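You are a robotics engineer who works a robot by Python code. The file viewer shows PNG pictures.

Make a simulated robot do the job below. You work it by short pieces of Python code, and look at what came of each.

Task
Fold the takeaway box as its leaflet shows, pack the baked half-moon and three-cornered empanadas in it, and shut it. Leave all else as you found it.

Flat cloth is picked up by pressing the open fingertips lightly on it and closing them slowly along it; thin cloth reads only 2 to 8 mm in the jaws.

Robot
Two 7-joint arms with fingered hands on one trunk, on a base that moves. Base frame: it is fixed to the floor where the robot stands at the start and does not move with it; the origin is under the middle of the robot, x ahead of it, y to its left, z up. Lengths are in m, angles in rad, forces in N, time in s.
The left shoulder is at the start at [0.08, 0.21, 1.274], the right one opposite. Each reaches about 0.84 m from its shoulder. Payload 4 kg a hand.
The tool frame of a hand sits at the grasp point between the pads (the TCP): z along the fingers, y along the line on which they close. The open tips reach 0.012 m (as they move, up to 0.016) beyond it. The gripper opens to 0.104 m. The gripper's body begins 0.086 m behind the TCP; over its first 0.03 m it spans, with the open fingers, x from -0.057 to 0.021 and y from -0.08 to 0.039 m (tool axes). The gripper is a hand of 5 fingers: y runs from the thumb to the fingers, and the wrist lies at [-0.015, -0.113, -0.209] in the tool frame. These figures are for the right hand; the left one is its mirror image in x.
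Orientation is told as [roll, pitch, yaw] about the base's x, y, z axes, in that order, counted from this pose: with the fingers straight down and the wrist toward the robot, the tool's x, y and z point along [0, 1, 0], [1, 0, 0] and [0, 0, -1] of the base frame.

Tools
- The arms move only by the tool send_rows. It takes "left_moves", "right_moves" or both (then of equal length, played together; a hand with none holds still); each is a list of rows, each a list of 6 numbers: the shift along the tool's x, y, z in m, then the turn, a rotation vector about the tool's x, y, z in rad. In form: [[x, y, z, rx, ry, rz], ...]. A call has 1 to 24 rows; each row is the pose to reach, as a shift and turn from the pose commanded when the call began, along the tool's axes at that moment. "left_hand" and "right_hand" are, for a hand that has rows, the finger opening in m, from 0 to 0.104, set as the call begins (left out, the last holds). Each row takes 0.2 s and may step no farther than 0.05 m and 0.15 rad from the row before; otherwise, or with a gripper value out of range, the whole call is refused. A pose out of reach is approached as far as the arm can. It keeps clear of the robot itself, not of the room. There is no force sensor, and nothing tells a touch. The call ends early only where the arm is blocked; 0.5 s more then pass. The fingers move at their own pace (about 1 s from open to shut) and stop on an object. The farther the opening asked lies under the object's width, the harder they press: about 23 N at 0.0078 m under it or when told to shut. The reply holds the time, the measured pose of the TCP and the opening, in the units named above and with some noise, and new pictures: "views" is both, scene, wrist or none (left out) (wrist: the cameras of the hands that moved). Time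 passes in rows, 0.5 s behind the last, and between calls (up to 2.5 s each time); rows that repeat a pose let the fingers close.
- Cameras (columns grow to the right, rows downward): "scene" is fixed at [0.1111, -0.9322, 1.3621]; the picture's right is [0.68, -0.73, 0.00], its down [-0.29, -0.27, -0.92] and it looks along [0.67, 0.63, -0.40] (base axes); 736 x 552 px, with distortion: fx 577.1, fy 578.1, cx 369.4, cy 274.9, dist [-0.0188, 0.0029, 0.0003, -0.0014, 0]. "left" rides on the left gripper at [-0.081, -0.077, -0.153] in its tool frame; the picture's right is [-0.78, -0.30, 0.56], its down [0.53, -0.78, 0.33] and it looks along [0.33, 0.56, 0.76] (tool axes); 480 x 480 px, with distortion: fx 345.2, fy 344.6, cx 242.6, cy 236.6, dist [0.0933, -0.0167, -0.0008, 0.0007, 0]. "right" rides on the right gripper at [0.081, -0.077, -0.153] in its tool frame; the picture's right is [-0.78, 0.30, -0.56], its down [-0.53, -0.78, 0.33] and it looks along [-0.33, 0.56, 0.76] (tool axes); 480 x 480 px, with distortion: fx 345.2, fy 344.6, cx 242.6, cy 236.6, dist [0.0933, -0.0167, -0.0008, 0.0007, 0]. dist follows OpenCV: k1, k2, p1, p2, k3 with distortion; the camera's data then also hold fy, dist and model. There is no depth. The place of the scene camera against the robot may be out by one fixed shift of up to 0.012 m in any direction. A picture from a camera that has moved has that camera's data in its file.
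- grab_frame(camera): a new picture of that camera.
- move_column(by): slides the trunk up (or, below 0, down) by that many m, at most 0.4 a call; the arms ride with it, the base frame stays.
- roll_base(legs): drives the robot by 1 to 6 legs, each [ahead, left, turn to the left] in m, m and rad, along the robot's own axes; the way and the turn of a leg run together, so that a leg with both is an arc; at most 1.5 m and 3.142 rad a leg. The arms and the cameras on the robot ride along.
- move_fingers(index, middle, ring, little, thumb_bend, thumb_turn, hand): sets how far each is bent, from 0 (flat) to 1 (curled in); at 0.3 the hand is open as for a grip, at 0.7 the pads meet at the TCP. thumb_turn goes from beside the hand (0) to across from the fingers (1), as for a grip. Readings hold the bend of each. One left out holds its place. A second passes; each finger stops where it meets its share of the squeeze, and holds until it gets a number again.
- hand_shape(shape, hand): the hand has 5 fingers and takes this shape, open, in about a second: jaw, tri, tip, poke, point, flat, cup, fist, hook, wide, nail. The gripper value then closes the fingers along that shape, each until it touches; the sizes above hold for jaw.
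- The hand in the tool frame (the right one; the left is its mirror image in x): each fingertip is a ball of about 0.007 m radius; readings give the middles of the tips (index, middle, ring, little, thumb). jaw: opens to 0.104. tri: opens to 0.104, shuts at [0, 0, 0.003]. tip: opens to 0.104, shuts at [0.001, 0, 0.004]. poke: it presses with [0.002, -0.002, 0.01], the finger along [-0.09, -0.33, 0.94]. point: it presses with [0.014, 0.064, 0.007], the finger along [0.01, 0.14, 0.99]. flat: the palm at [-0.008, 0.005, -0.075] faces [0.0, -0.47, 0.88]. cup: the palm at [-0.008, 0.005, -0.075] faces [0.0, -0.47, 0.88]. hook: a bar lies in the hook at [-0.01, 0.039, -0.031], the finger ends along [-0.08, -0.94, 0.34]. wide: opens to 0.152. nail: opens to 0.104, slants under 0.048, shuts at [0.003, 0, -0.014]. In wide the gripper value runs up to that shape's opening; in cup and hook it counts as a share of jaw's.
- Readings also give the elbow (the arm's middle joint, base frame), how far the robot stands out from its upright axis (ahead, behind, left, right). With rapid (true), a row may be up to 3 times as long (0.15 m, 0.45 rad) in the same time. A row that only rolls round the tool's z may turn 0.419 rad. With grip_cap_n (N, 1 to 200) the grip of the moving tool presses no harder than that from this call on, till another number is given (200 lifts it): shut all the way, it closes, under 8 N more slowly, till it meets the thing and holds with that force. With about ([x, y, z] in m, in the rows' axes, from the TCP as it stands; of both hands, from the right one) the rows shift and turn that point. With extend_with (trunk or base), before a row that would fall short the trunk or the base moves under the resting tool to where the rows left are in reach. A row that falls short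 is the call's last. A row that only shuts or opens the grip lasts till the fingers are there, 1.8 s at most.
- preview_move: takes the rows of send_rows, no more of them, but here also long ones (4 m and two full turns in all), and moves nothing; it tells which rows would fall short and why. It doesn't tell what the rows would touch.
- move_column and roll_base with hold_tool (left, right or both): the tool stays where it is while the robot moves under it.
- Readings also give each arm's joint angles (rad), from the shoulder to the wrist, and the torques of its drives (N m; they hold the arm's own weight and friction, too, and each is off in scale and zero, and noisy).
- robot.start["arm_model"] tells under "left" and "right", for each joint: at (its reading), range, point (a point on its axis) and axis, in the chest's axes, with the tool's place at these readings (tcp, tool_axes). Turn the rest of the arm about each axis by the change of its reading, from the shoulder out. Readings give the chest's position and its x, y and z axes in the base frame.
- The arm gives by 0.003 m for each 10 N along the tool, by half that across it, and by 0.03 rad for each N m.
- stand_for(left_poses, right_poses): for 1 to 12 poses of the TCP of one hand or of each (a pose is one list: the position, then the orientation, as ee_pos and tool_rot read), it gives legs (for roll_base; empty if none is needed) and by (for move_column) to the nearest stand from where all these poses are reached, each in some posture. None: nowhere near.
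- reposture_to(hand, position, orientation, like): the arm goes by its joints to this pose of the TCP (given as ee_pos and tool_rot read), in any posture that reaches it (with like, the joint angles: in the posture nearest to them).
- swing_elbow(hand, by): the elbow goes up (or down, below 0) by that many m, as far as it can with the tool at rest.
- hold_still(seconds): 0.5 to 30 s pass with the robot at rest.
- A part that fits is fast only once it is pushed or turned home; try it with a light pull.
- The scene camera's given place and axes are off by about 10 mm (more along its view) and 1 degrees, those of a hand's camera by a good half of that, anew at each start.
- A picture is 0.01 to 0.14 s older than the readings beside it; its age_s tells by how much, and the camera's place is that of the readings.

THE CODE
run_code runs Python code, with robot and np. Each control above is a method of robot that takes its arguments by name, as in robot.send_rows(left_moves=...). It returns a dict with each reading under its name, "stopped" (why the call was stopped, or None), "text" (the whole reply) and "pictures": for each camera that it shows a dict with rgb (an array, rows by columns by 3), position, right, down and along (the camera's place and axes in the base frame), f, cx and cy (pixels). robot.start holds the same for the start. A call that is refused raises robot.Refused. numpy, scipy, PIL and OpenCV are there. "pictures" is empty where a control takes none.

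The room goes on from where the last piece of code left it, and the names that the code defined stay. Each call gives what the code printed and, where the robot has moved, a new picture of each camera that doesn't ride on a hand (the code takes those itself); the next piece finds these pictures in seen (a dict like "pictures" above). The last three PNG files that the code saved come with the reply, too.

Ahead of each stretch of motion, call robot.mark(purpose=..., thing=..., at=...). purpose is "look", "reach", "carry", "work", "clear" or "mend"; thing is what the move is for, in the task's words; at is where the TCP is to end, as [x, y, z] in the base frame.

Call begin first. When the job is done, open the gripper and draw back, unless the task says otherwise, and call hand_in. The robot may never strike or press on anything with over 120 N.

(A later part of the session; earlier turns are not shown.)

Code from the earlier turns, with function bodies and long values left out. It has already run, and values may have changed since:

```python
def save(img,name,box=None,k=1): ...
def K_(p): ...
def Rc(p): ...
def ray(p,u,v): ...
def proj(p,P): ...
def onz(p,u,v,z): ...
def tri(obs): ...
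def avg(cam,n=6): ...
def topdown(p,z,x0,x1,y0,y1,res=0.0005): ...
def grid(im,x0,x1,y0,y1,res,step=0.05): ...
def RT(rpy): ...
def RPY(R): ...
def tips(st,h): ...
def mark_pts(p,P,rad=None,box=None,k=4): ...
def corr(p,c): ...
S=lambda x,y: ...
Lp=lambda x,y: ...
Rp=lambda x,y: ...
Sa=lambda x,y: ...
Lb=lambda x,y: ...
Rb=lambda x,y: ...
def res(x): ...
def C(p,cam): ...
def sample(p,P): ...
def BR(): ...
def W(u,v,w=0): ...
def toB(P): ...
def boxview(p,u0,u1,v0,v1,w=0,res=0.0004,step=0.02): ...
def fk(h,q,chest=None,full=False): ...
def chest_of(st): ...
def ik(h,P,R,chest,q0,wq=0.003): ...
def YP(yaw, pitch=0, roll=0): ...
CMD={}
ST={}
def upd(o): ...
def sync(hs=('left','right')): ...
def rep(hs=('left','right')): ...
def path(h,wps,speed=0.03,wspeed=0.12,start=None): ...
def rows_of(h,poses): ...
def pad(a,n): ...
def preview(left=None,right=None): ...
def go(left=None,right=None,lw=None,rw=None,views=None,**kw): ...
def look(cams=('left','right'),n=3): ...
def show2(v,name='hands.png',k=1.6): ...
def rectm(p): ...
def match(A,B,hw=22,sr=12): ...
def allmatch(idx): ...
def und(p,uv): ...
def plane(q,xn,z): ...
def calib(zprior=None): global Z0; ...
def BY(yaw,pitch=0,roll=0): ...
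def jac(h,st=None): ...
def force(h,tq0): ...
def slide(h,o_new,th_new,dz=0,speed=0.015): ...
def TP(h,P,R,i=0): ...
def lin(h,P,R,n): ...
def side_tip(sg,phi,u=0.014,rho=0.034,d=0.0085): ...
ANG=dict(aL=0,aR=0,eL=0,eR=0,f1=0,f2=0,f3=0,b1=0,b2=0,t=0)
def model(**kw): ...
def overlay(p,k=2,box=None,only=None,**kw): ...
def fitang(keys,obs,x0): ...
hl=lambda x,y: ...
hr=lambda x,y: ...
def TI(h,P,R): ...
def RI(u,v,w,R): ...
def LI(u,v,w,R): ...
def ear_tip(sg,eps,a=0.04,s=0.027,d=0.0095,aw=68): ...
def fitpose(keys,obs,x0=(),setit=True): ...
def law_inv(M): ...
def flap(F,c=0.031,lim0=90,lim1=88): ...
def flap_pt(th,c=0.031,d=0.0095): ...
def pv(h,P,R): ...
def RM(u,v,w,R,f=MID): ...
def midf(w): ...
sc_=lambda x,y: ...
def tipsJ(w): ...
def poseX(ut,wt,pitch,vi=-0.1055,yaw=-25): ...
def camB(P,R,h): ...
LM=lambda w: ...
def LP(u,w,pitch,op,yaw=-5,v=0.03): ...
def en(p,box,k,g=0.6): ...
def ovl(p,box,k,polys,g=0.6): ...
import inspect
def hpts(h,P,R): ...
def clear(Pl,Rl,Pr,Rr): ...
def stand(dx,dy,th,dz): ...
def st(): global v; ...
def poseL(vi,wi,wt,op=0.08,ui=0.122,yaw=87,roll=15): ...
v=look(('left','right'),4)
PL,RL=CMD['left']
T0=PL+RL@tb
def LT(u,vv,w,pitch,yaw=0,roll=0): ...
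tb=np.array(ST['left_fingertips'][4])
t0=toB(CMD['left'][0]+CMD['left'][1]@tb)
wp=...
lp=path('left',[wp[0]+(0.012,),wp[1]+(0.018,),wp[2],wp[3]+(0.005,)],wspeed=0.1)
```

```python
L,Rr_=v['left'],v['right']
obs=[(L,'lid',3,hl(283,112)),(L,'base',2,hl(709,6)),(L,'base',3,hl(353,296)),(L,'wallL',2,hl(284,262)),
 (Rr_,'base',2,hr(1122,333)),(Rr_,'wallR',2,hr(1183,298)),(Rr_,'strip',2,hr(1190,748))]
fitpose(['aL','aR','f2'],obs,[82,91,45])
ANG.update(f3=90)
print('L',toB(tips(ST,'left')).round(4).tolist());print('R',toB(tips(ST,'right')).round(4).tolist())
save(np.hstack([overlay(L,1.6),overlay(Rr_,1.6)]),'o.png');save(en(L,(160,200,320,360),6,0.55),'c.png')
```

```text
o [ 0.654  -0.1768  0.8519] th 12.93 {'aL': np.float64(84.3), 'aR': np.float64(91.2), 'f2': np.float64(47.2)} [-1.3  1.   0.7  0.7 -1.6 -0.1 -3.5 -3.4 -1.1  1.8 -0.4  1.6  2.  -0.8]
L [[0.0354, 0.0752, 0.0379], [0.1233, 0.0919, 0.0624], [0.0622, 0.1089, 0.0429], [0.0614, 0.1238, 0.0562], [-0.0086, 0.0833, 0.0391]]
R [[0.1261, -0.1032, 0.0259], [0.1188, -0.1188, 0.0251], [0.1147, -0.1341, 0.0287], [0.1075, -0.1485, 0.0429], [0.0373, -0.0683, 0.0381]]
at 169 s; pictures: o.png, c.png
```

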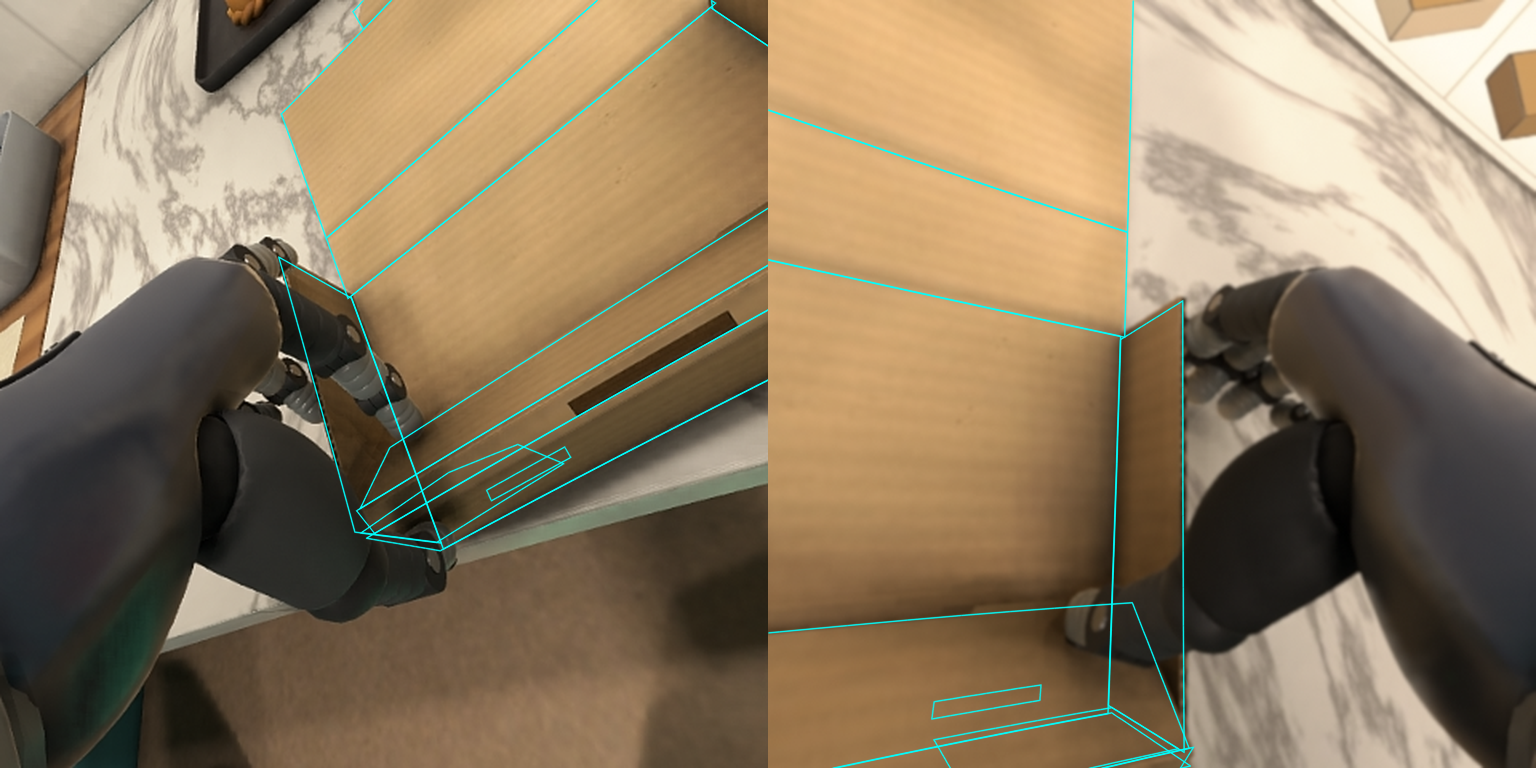

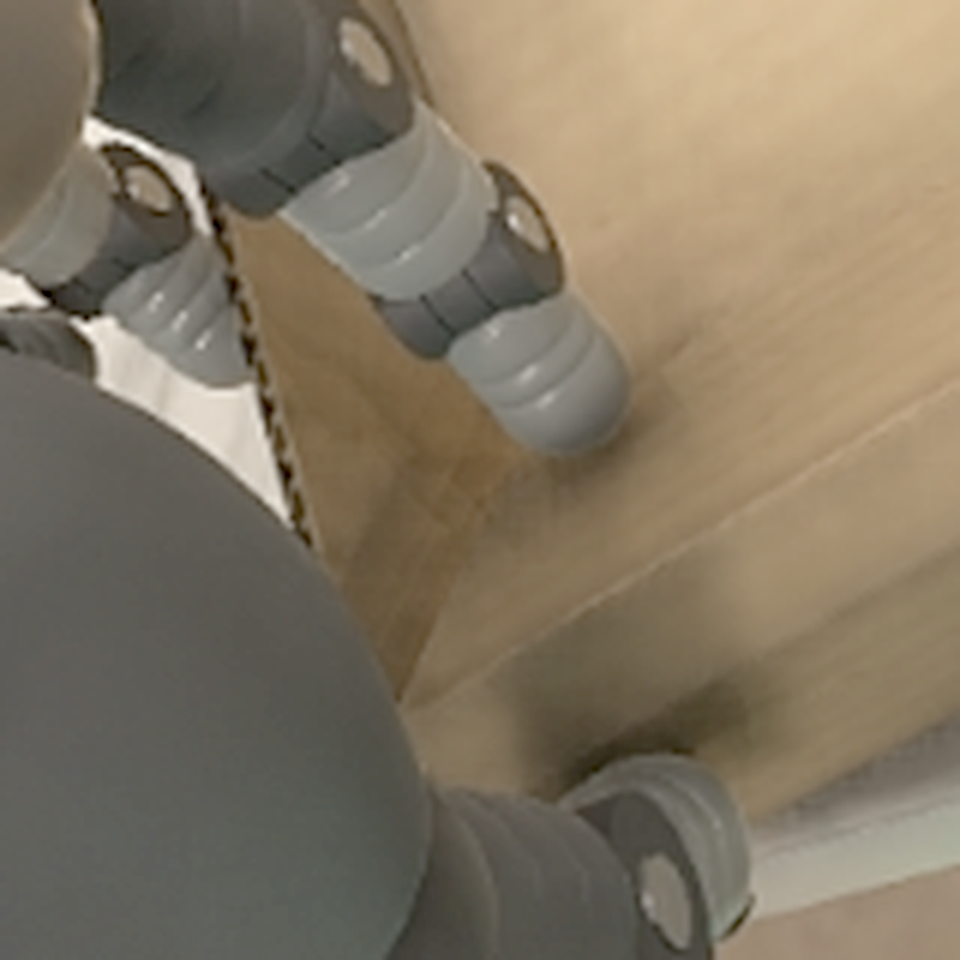

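```python
P,R=CMD['left'];P1=P+BR()@np.array([0.0005,-0.007,0]);P2=P1+BR()@np.array([0,0,-0.011])
robot.mark(purpose='work',thing='box inner wall',at=[float(x) for x in P2])
o=go(left=path('left',[(P1,R,0.0035),(P2,R,0.004)]));rep()
def st2(k=1):
    global v
    print('L',toB(tips(ST,'left')).round(4).tolist());print('R',toB(tips(ST,'right')).round(4).tolist())
    v=look(('left','right'),4);show2(v)
    if k: save(en(v['left'],(160,200,320,360),6,0.55),'c.png')
st2()
```

```text
left pos [ 0.6533 -0.1003  0.8832] box [0.0165 0.0747 0.0313] err mm [-2.5 -0.5  0.6] rot err [-0.003 -0.002  0.002] w 0.0297 
   bend [0.61, 0.0, 0.42, 0.43, 0.48, 1.0] q [0.0, 1.11, -1.777, 1.522, 0.431, -1.403, 1.7] tq [-1.28, 9.28, 3.8, 2.43, -0.5, 0.35, -0.03]
right pos [ 0.7528 -0.2462  0.8872] box [ 0.0808 -0.0898  0.0353] err mm [-1.   0.8  1.4] rot err [-0.002 -0.007  0.003] w 0.0797 
   bend [0.39, 0.39, 0.39, 0.4, 0.4, 0.99] q [1.045, 0.771, -1.518, 1.695, 0.328, -1.44, 1.063] tq [-0.71, 8.48, 3.96, 5.01, -0.4, 0.59, -0.08]
L [[0.0342, 0.0682, 0.0273], [0.122, 0.0854, 0.0522], [0.0608, 0.102, 0.0324], [0.0599, 0.1169, 0.0457], [-0.0095, 0.0742, 0.0277]]
R [[0.1258, -0.103, 0.0237], [0.1177, -0.1191, 0.0253], [0.1136, -0.1344, 0.029], [0.1064, -0.1488, 0.0432], [0.036, -0.0705, 0.0393]]
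at 171 s; pictures: scene, hands.png, c.png
```

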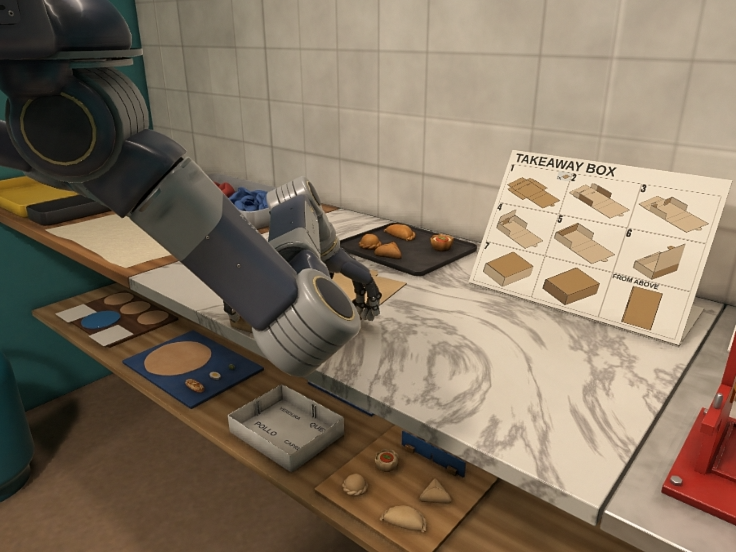

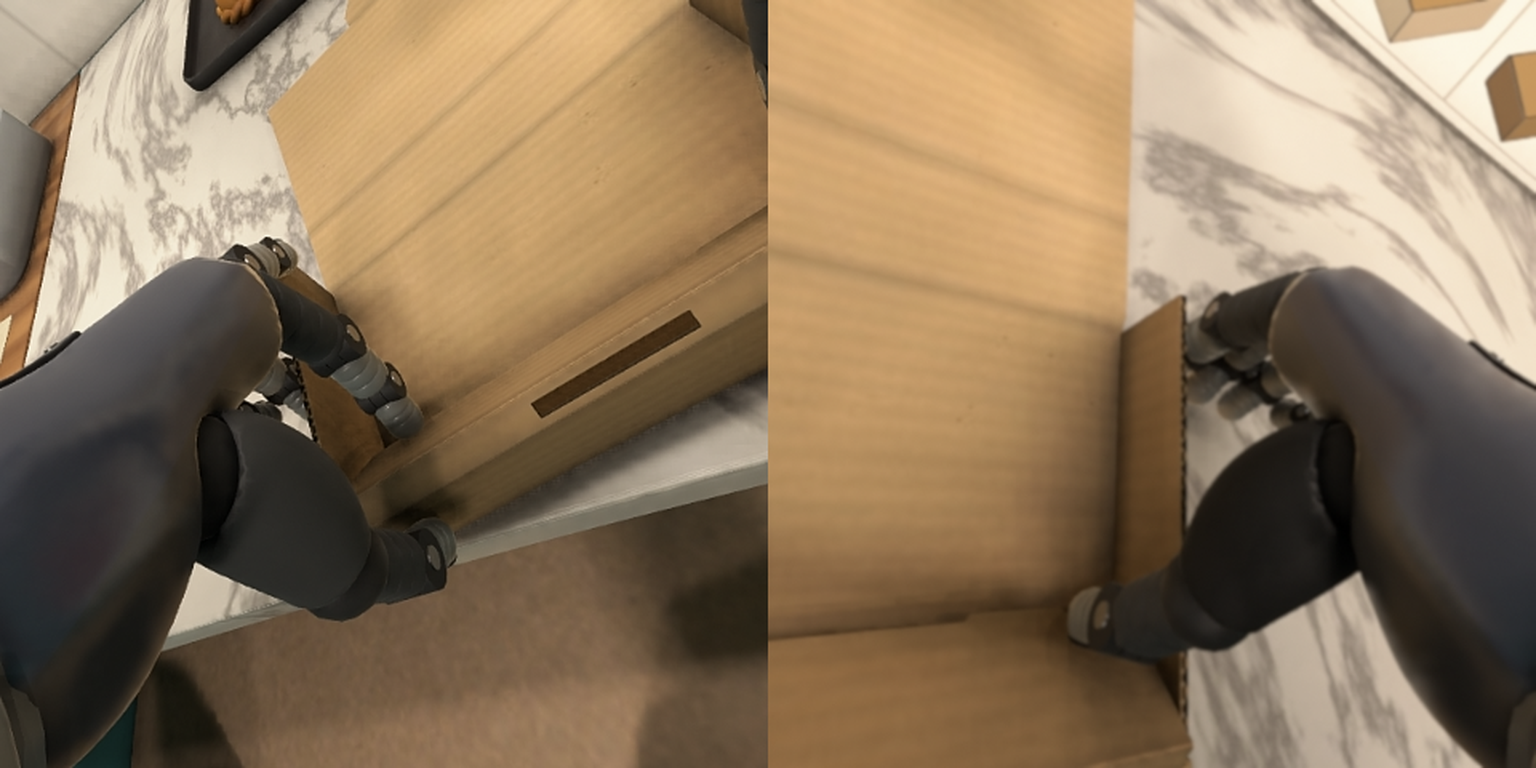

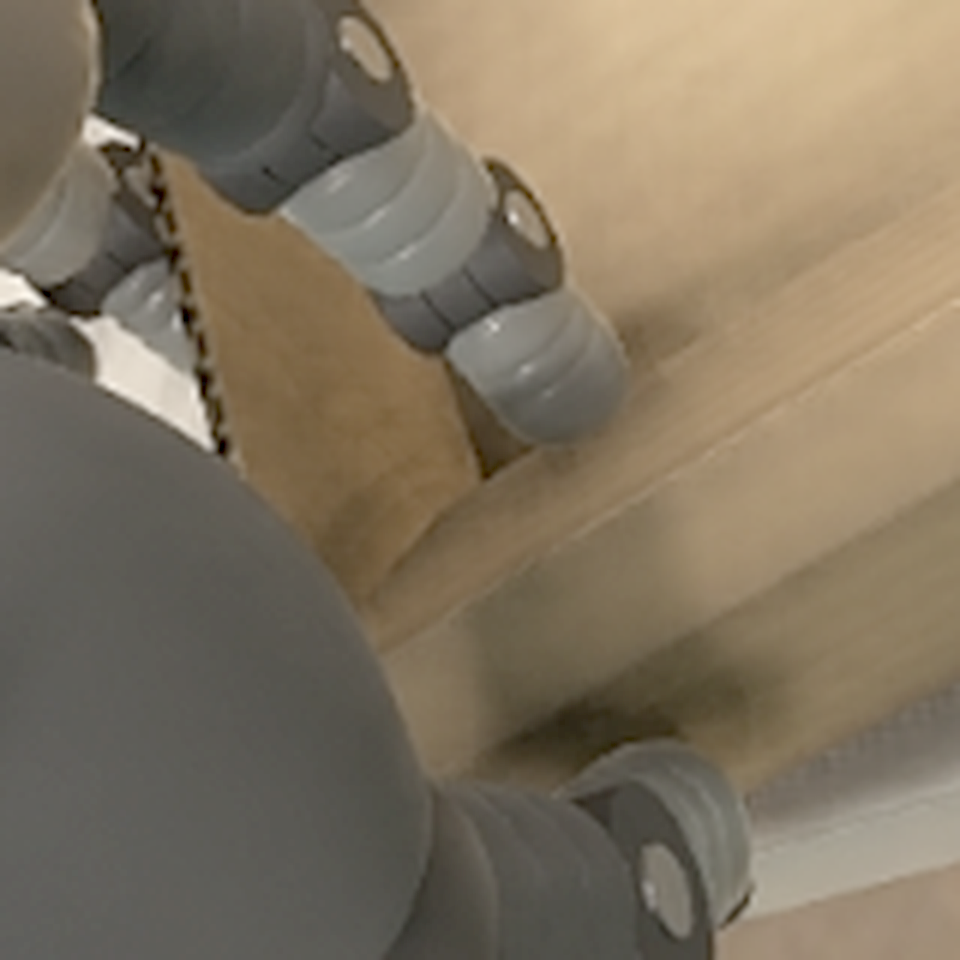

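```python
robot.mark(purpose='work',thing='box inner wall',at=[float(x) for x in CMD['left'][0]])
upd(robot.move_fingers(hand='left',index=0.75));rep();st2()
```

```text
left pos [ 0.6542 -0.1004  0.8833] box [0.0173 0.0744 0.0314] err mm [-1.6 -0.6  0.7] rot err [-0.004  0.001  0.001] w 0.0242 
   bend [0.69, 0.0, 0.42, 0.43, 0.5, 1.0] q [0.0, 1.108, -1.778, 1.522, 0.433, -1.403, 1.698] tq [-1.4, 10.54, 4.34, 2.2, -0.71, 0.31, 0.0]
right pos [ 0.7527 -0.2459  0.8872] box [ 0.0807 -0.0895  0.0353] err mm [-1.1  1.1  1.4] rot err [-0.002 -0.007  0.003] w 0.0774 
   bend [0.4, 0.39, 0.39, 0.4, 0.4, 0.99] q [1.045, 0.771, -1.518, 1.695, 0.328, -1.44, 1.063] tq [-0.76, 8.98, 4.17, 5.04, -0.64, 0.66, -0.07]
L [[0.0297, 0.066, 0.0296], [0.1229, 0.085, 0.0519], [0.0608, 0.1029, 0.0307], [0.0609, 0.1166, 0.0456], [-0.0093, 0.075, 0.0282]]
R [[0.1253, -0.1038, 0.0261], [0.1177, -0.1188, 0.0253], [0.1136, -0.1341, 0.029], [0.1064, -0.1485, 0.0432], [0.036, -0.0702, 0.0393]]
at 172 s; pictures: scene, hands.png, c.png
```

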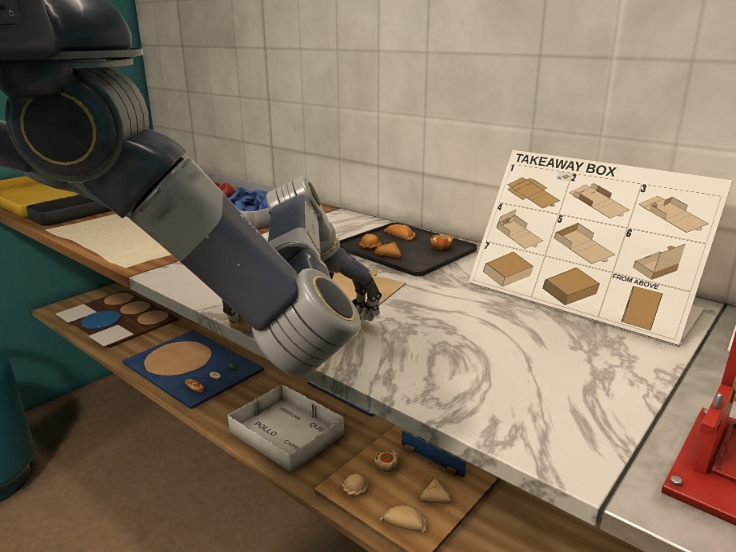

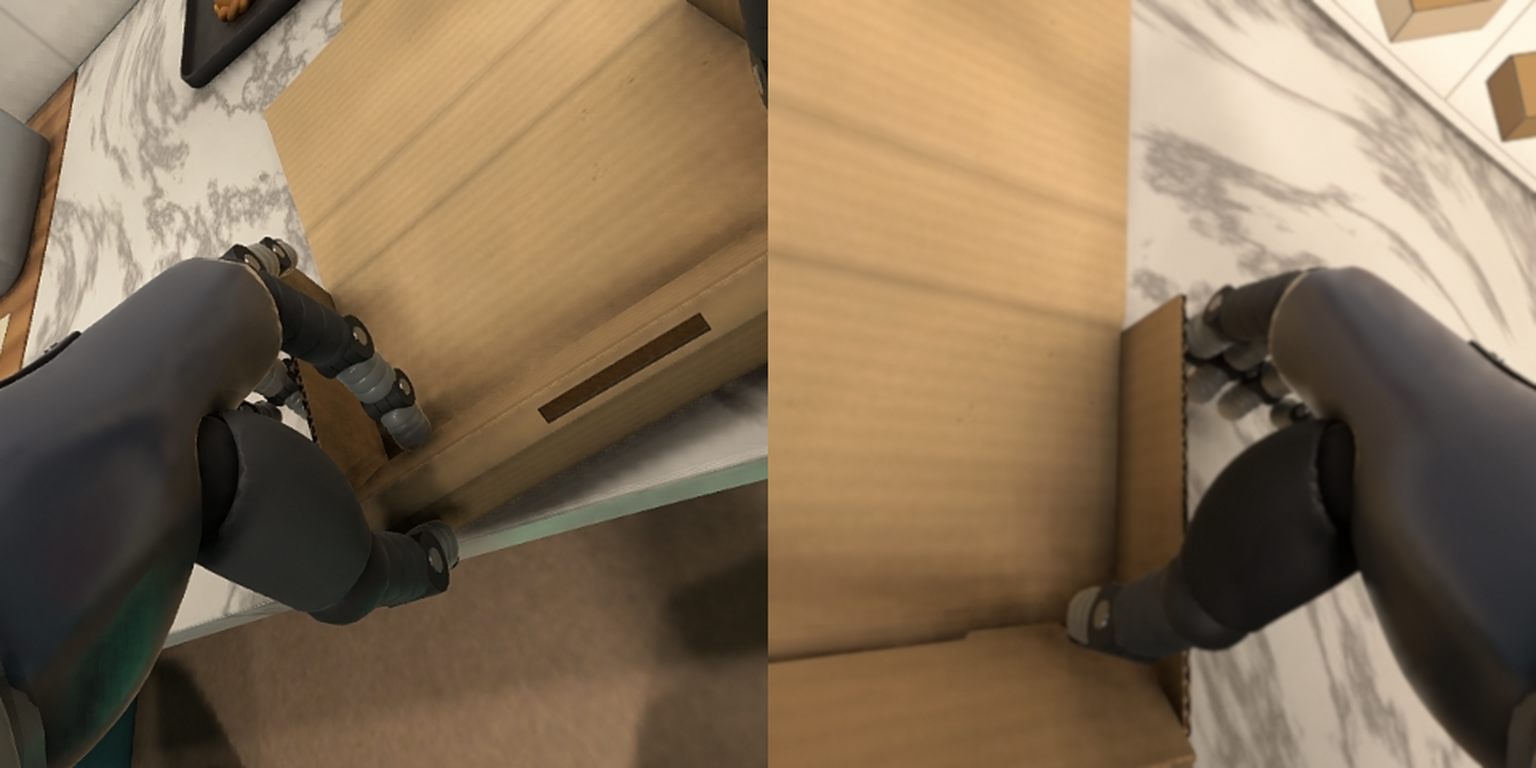

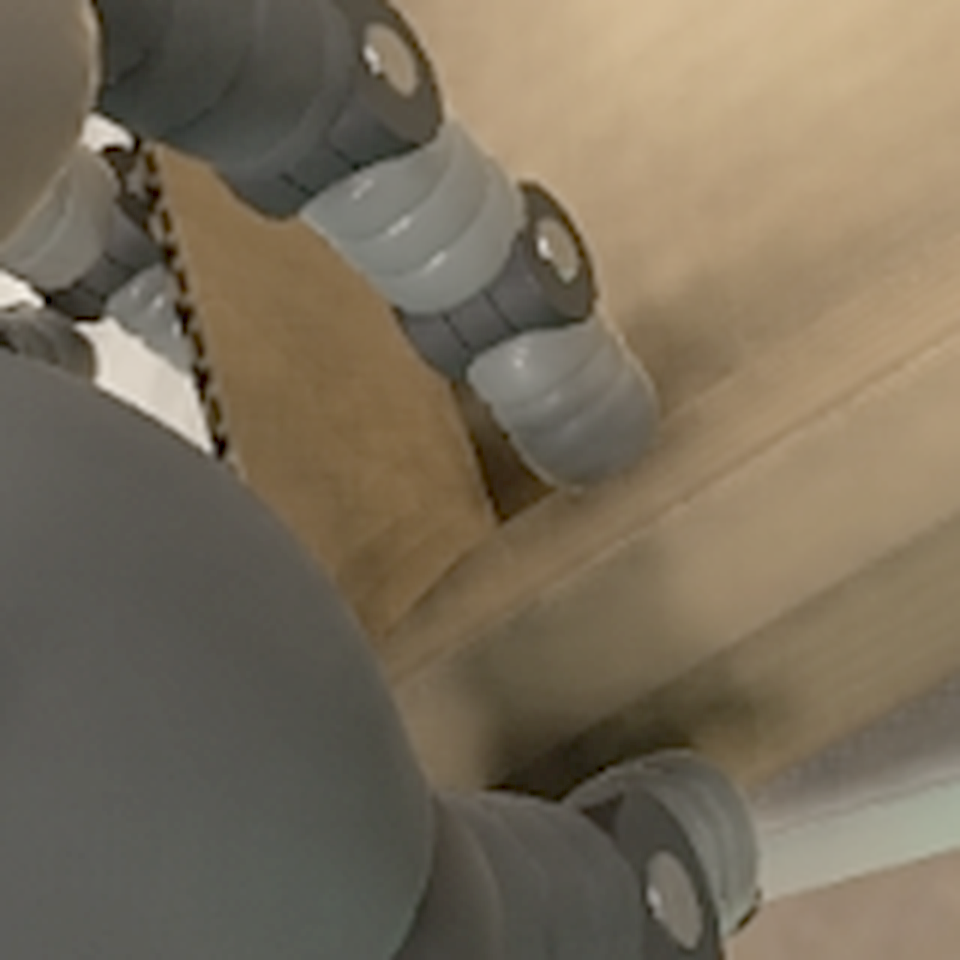

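```python
v=look(('left','right'),8);L,Rr_=v['left'],v['right']
save(en(Rr_,(100,350,300,480),7,0.6),'a.png');save(en(L,(290,110,480,300),6,0.7),'b.png')
```

```text
at 172 s; pictures: a.png, b.png
```

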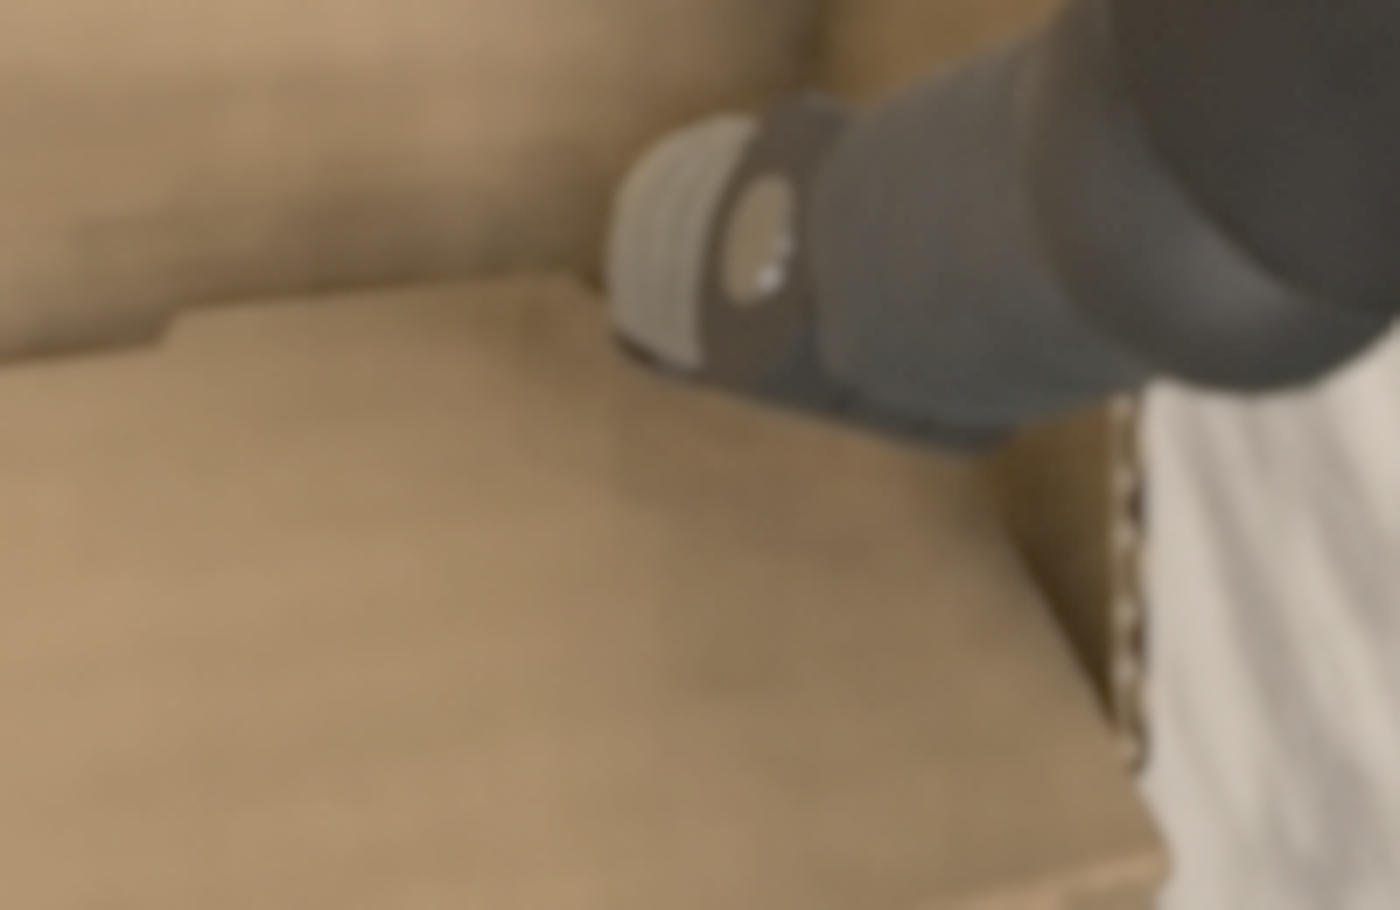

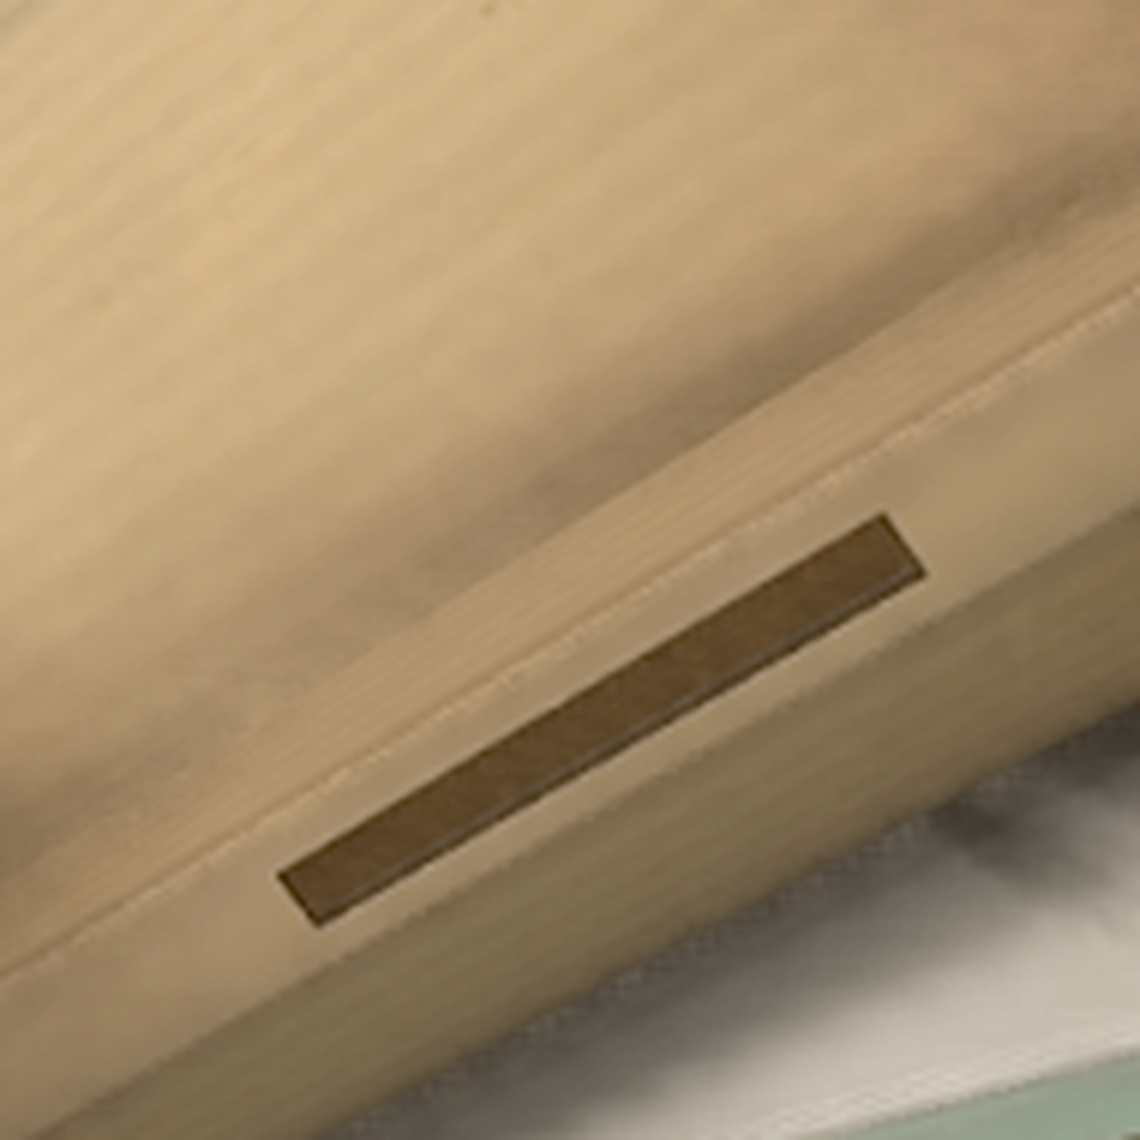

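```python
def uwray(p,uv):
    q=C(p,p['cam']);d=np.ravel(ray(q,np.array(uv,float)))[-3:];o=toB(q['position']);d=d@BR();return o[[0,2]],d[[0,2]]/np.linalg.norm(d[[0,2]])
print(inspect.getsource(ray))
zl=lambda x,y:(290+x/6-.5,110+y/6-.5);zr=lambda x,y:(100+x/7-.5,350+y/7-.5)
def X(a,b):
    t=np.linalg.solve(np.c_[a[1],-b[1]],b[0]-a[0]);return a[0]+t[0]*a[1]
Bl=uwray(L,zl(620,610));Br=uwray(Rr_,zr(1060,875));El=uwray(L,zl(620,490));Er=uwray(Rr_,zr(80,355));Al=uwray(L,zl(620,800));Fl=uwray(L,zl(620,975))
B_=X(Bl,Br);E_=X(El,Er);print('B',B_,'E',E_,'len',np.linalg.norm(B_-E_),'beta',np.degrees(np.arctan2(B_[1]-E_[1],E_[0]-B_[0])))
for w in (0.048,0.05,0.052): print('A',w,Al[0]+Al[1]*(w-Al[0][1])/Al[1][1])
print('foot',Fl[0]+Fl[1]*(0-Fl[0][1])/Fl[1][1])
```

```text
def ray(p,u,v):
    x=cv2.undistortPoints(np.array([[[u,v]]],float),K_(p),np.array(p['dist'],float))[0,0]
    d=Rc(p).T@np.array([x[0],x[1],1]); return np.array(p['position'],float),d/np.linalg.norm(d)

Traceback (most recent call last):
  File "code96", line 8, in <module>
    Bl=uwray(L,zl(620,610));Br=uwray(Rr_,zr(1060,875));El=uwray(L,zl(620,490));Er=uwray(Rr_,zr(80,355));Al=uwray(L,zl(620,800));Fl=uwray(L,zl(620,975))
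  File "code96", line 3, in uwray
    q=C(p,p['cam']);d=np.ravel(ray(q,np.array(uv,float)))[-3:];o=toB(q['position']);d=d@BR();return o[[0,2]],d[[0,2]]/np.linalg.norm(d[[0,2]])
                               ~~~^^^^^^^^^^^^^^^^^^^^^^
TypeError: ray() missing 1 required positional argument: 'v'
at 172 s; pictures: none, as the robot has not moved
```

```python
def uwray(p,uv):
    o,d=ray(C(p,p['cam']),*uv);d=d@BR();o=toB(o);return o[[0,2]],d[[0,2]]/np.linalg.norm(d[[0,2]])
Bl=uwray(L,zl(620,610));Br=uwray(Rr_,zr(1060,875));El=uwray(L,zl(620,490));Er=uwray(Rr_,zr(80,355));Al=uwray(L,zl(620,800));Fl=uwray(L,zl(620,975))
B_=X(Bl,Br);E_=X(El,Er);print('B',B_,'E',E_,'len',np.linalg.norm(B_-E_),'beta',np.degrees(np.arctan2(B_[1]-E_[1],E_[0]-B_[0])))
for w in (0.048,0.05,0.052): print('A',w,Al[0]+Al[1]*(w-Al[0][1])/Al[1][1])
print('foot',Fl[0]+Fl[1]*(0-Fl[0][1])/Fl[1][1])
```

```text
B [0.0025 0.0558] E [0.0301 0.0207] len 0.044675074868425646 beta 51.75168196675578
A 0.048 [-0.0056  0.048 ]
A 0.05 [-0.0064  0.05  ]
A 0.052 [-0.0073  0.052 ]
foot [0.0011 0.    ]
at 172 s; pictures: none, as the robot has not moved
```

```python
tb=np.array(ST['left_fingertips'][4]);ix=np.array(ST['left_fingertips'][0]);print(tb,ix)
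t0=toB(CMD['left'][0]+CMD['left'][1]@tb);print(t0)
Pn,Rn=LT(-0.005,t0[1],0.034,14)
print([toB(Pn+Rn@np.array(f)).round(4) for f in ST['left_fingertips']],clear(Pn,Rn,*CMD['right']))
robot.mark(purpose='work',thing='box inner wall',at=[float(x) for x in Pn])
o=go(left=path('left',[(Pn,Rn,0.004)],wspeed=0.07));rep();st2()
```

```text
[ 0.0006 -0.0267  0.0028] [-0.0084  0.0124  0.002 ]
[-0.0077  0.0752  0.0274]
[array([0.0331, 0.0662, 0.0253]), array([0.1289, 0.0851, 0.023 ]), array([0.0635, 0.1031, 0.0185]), array([0.0674, 0.1167, 0.033 ]), array([-0.005 ,  0.0752,  0.034 ])] (np.float64(0.008), 0, 1)
left pos [ 0.6578 -0.0993  0.8808] box [0.0211 0.0747 0.0289] err mm [-0.5 -0.1 -1.3] rot err [-0.    -0.003  0.001] w 0.024 
   bend [0.69, 0.0, 0.44, 0.43, 0.5, 1.0] q [-0.005, 1.14, -1.649, 1.37, 0.75, -1.351, 1.45] tq [-0.94, 12.16, 4.94, 2.27, -0.49, 0.62, -0.01]
right pos [ 0.7532 -0.2463  0.8873] box [ 0.0811 -0.09    0.0354] err mm [-0.6  0.7  1.5] rot err [-0.002 -0.007  0.003] w 0.0788 
   bend [0.39, 0.39, 0.39, 0.4, 0.4, 0.99] q [1.045, 0.77, -1.52, 1.695, 0.326, -1.44, 1.063] tq [-0.9, 8.11, 3.81, 5.16, -0.36, 0.61, -0.1]
L [[0.0314, 0.0664, 0.0243], [0.1284, 0.0853, 0.022], [0.0613, 0.1015, 0.0195], [0.0668, 0.1168, 0.0317], [-0.0055, 0.0752, 0.0326]]
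R [[0.1267, -0.1039, 0.0255], [0.1181, -0.1193, 0.0254], [0.114, -0.1346, 0.0291], [0.1068, -0.149, 0.0433], [0.0364, -0.0707, 0.0394]]
at 173 s; pictures: scene, hands.png, c.png
```

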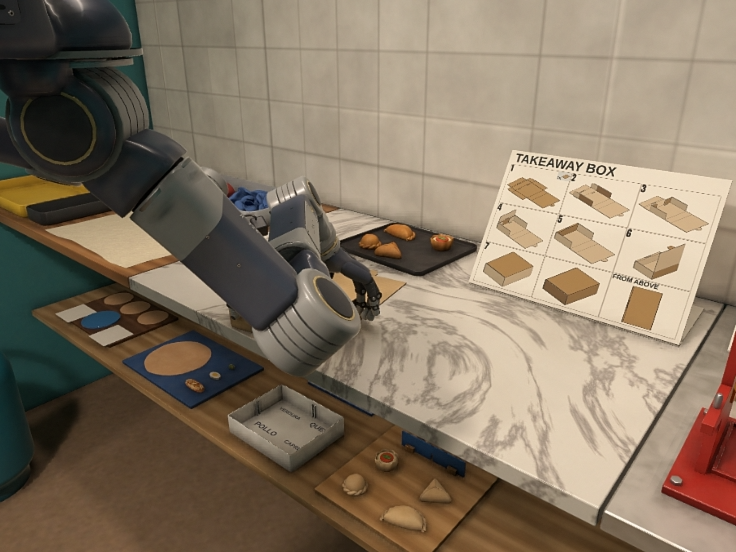

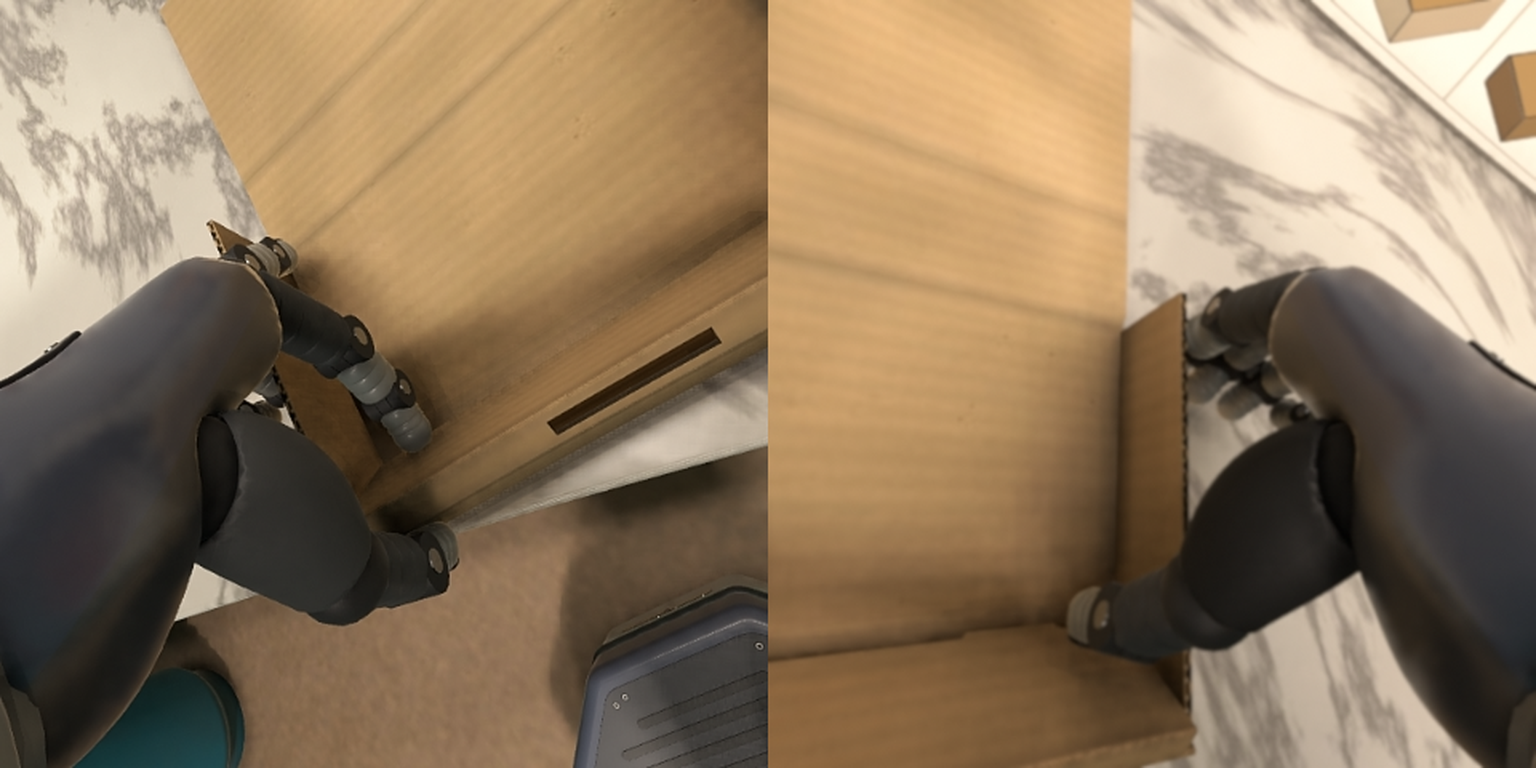

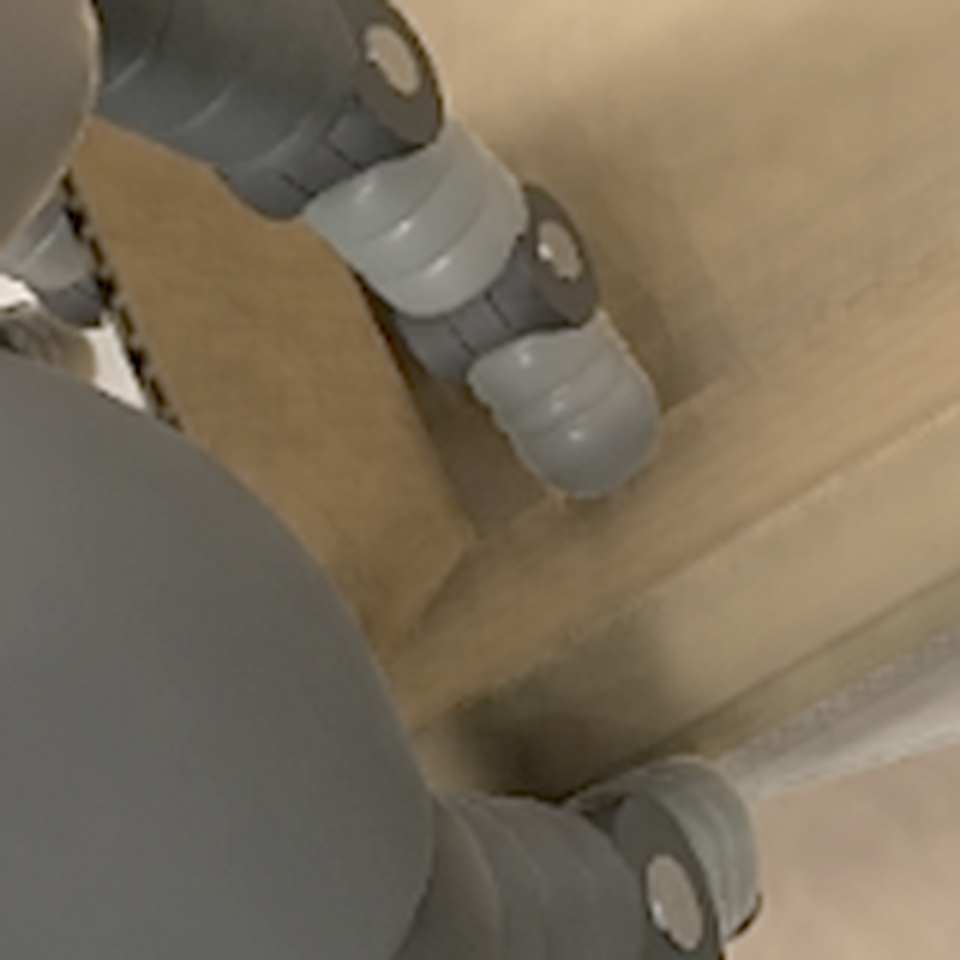

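```python
robot.mark(purpose='work',thing='box inner wall',at=[float(x) for x in CMD['left'][0]])
upd(robot.move_fingers(hand='left',thumb_bend=0.70));rep();st2();print(ST['left_fingertips'])
```

```text
left pos [ 0.6576 -0.0998  0.8815] box [0.0208 0.0742 0.0296] err mm [-0.7 -0.6 -0.6] rot err [-0.001 -0.004  0.002] w 0.0224 
   bend [0.68, 0.0, 0.42, 0.43, 0.45, 1.0] q [-0.003, 1.14, -1.648, 1.372, 0.75, -1.351, 1.449] tq [-0.78, 12.18, 5.12, 2.27, -0.63, 0.51, -0.03]
right pos [ 0.7531 -0.2464  0.8872] box [ 0.081  -0.09    0.0353] err mm [-0.7  0.6  1.4] rot err [-0.002 -0.007  0.003] w 0.0789 
   bend [0.4, 0.39, 0.39, 0.4, 0.4, 0.99] q [1.045, 0.771, -1.518, 1.695, 0.328, -1.44, 1.063] tq [-0.9, 8.0, 3.67, 5.04, -0.28, 0.74, -0.08]
L [[0.0316, 0.0665, 0.0237], [0.1281, 0.0849, 0.0227], [0.0633, 0.1017, 0.0194], [0.0665, 0.1164, 0.0324], [-0.0048, 0.0742, 0.0321]]
R [[0.1245, -0.1031, 0.0246], [0.118, -0.1194, 0.0253], [0.1139, -0.1347, 0.029], [0.1066, -0.1491, 0.0432], [0.0363, -0.0708, 0.0393]]
[[-0.0077, 0.0119, 0.0032], [0.0105, 0.1059, -0.0189], [0.0274, 0.0438, -0.0003], [0.0421, 0.0438, -0.0137], [0.0, -0.0254, 0.0037]]
at 174 s; pictures: scene, hands.png, c.png
```

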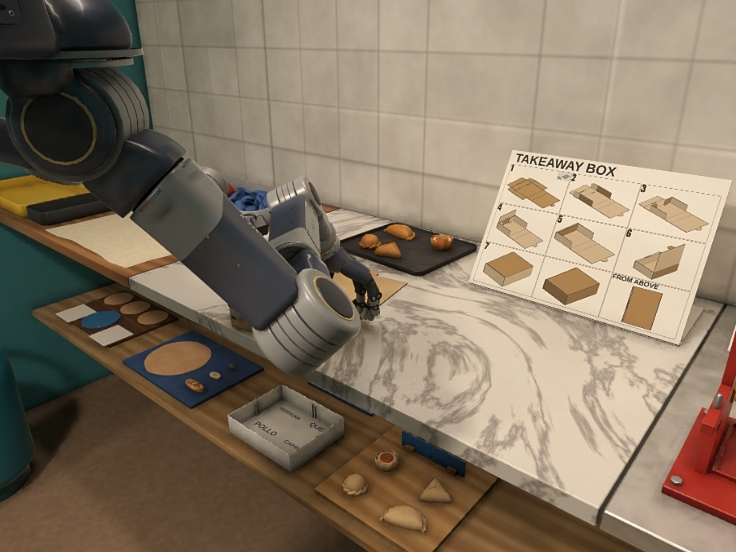

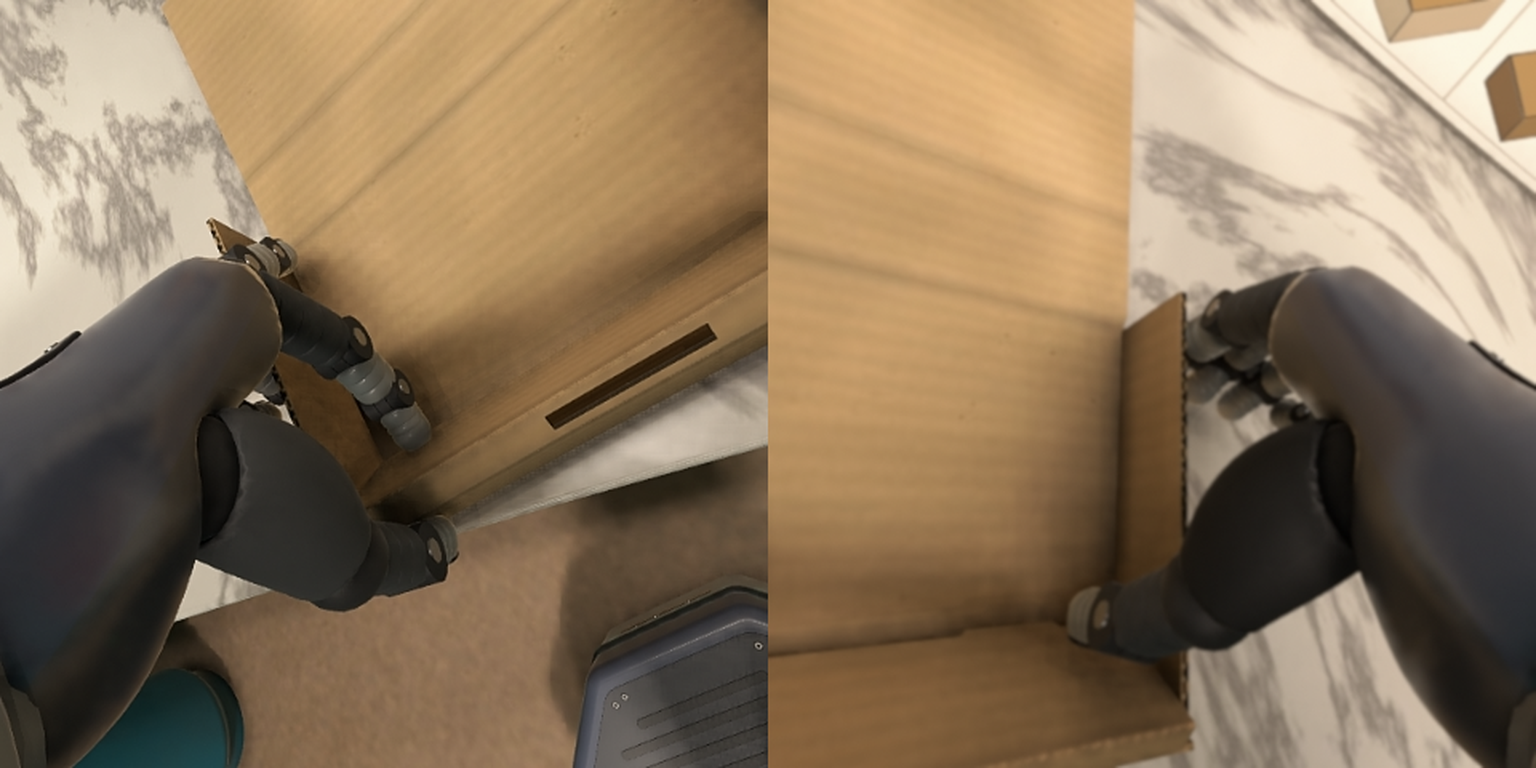

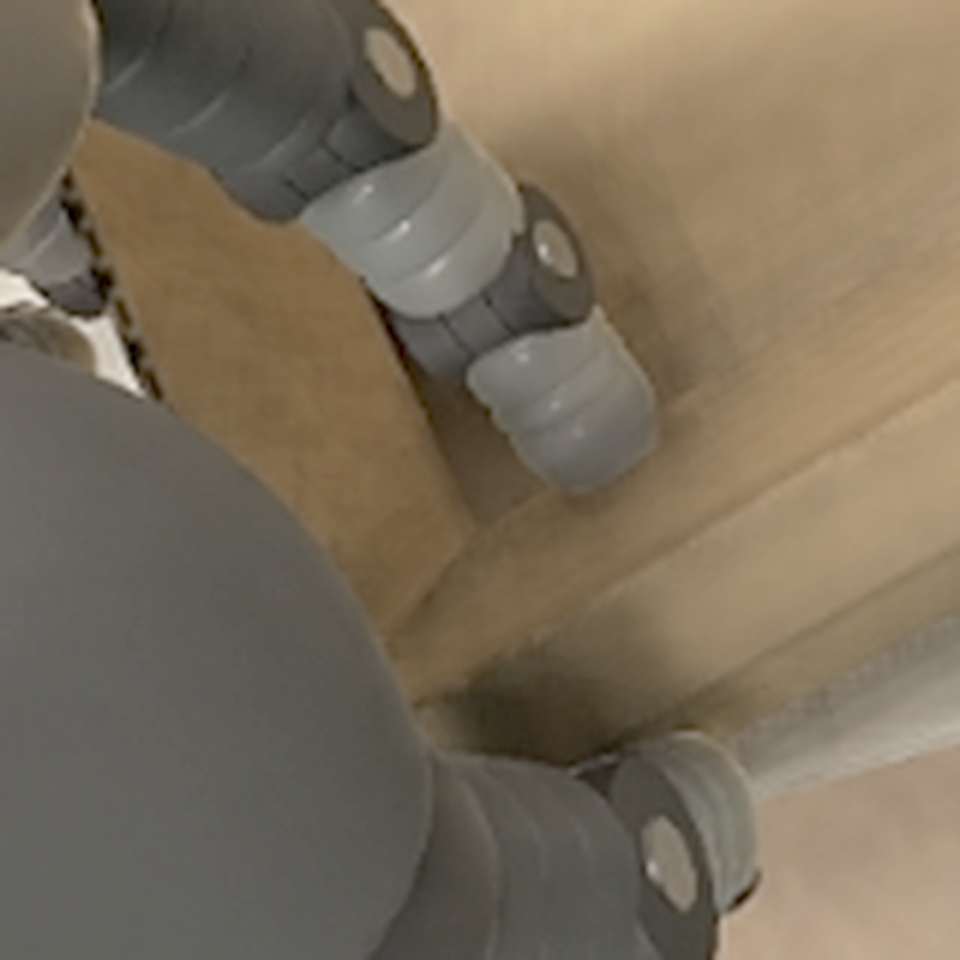

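```python
P,R=CMD['left'];Pn=P+BR()@np.array([-0.009,0,0.0])
robot.mark(purpose='work',thing='box inner wall',at=[float(x) for x in Pn])
lp=path('left',[(Pn,R,0.006)]);lp=lp+[lp[-1]]*5
o=go(left=lp,lw=0.0);rep();st2();print(ST['left_fingertips'])
```

```text
left pos [ 0.6485 -0.1024  0.8816] box [0.0113 0.0737 0.0297] err mm [-1.  -1.2 -0.5] rot err [-0.001 -0.004  0.001] w 0.044 
   bend [0.61, 0.49, 0.6, 0.44, 0.5, 1.0] q [0.0, 1.131, -1.655, 1.401, 0.737, -1.367, 1.473] tq [-0.7, 11.28, 4.59, 1.86, -0.42, 0.14, -0.04]
right pos [ 0.7529 -0.2462  0.8872] box [ 0.0809 -0.0898  0.0353] err mm [-0.9  0.8  1.4] rot err [-0.002 -0.007  0.005] w 0.079 
   bend [0.39, 0.39, 0.39, 0.4, 0.4, 0.99] q [1.045, 0.77, -1.52, 1.695, 0.328, -1.44, 1.061] tq [-0.56, 9.01, 4.18, 4.78, -0.68, 0.55, -0.05]
L [[0.0279, 0.0685, 0.0206], [0.0444, 0.0834, 0.0168], [0.0304, 0.1018, 0.0242], [0.0563, 0.1164, 0.0321], [-0.023, 0.0739, 0.035]]
R [[0.1253, -0.1035, 0.0252], [0.1179, -0.1191, 0.0253], [0.1138, -0.1344, 0.029], [0.1066, -0.1488, 0.0432], [0.0361, -0.0706, 0.0393]]
[[-0.0052, 0.0183, 0.0049], [0.0097, 0.0352, 0.0046], [0.0281, 0.0199, 0.0007], [0.0427, 0.0431, -0.0131], [0.0002, -0.0346, 0.0031]]
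at 176 s; pictures: scene, hands.png, c.png
```

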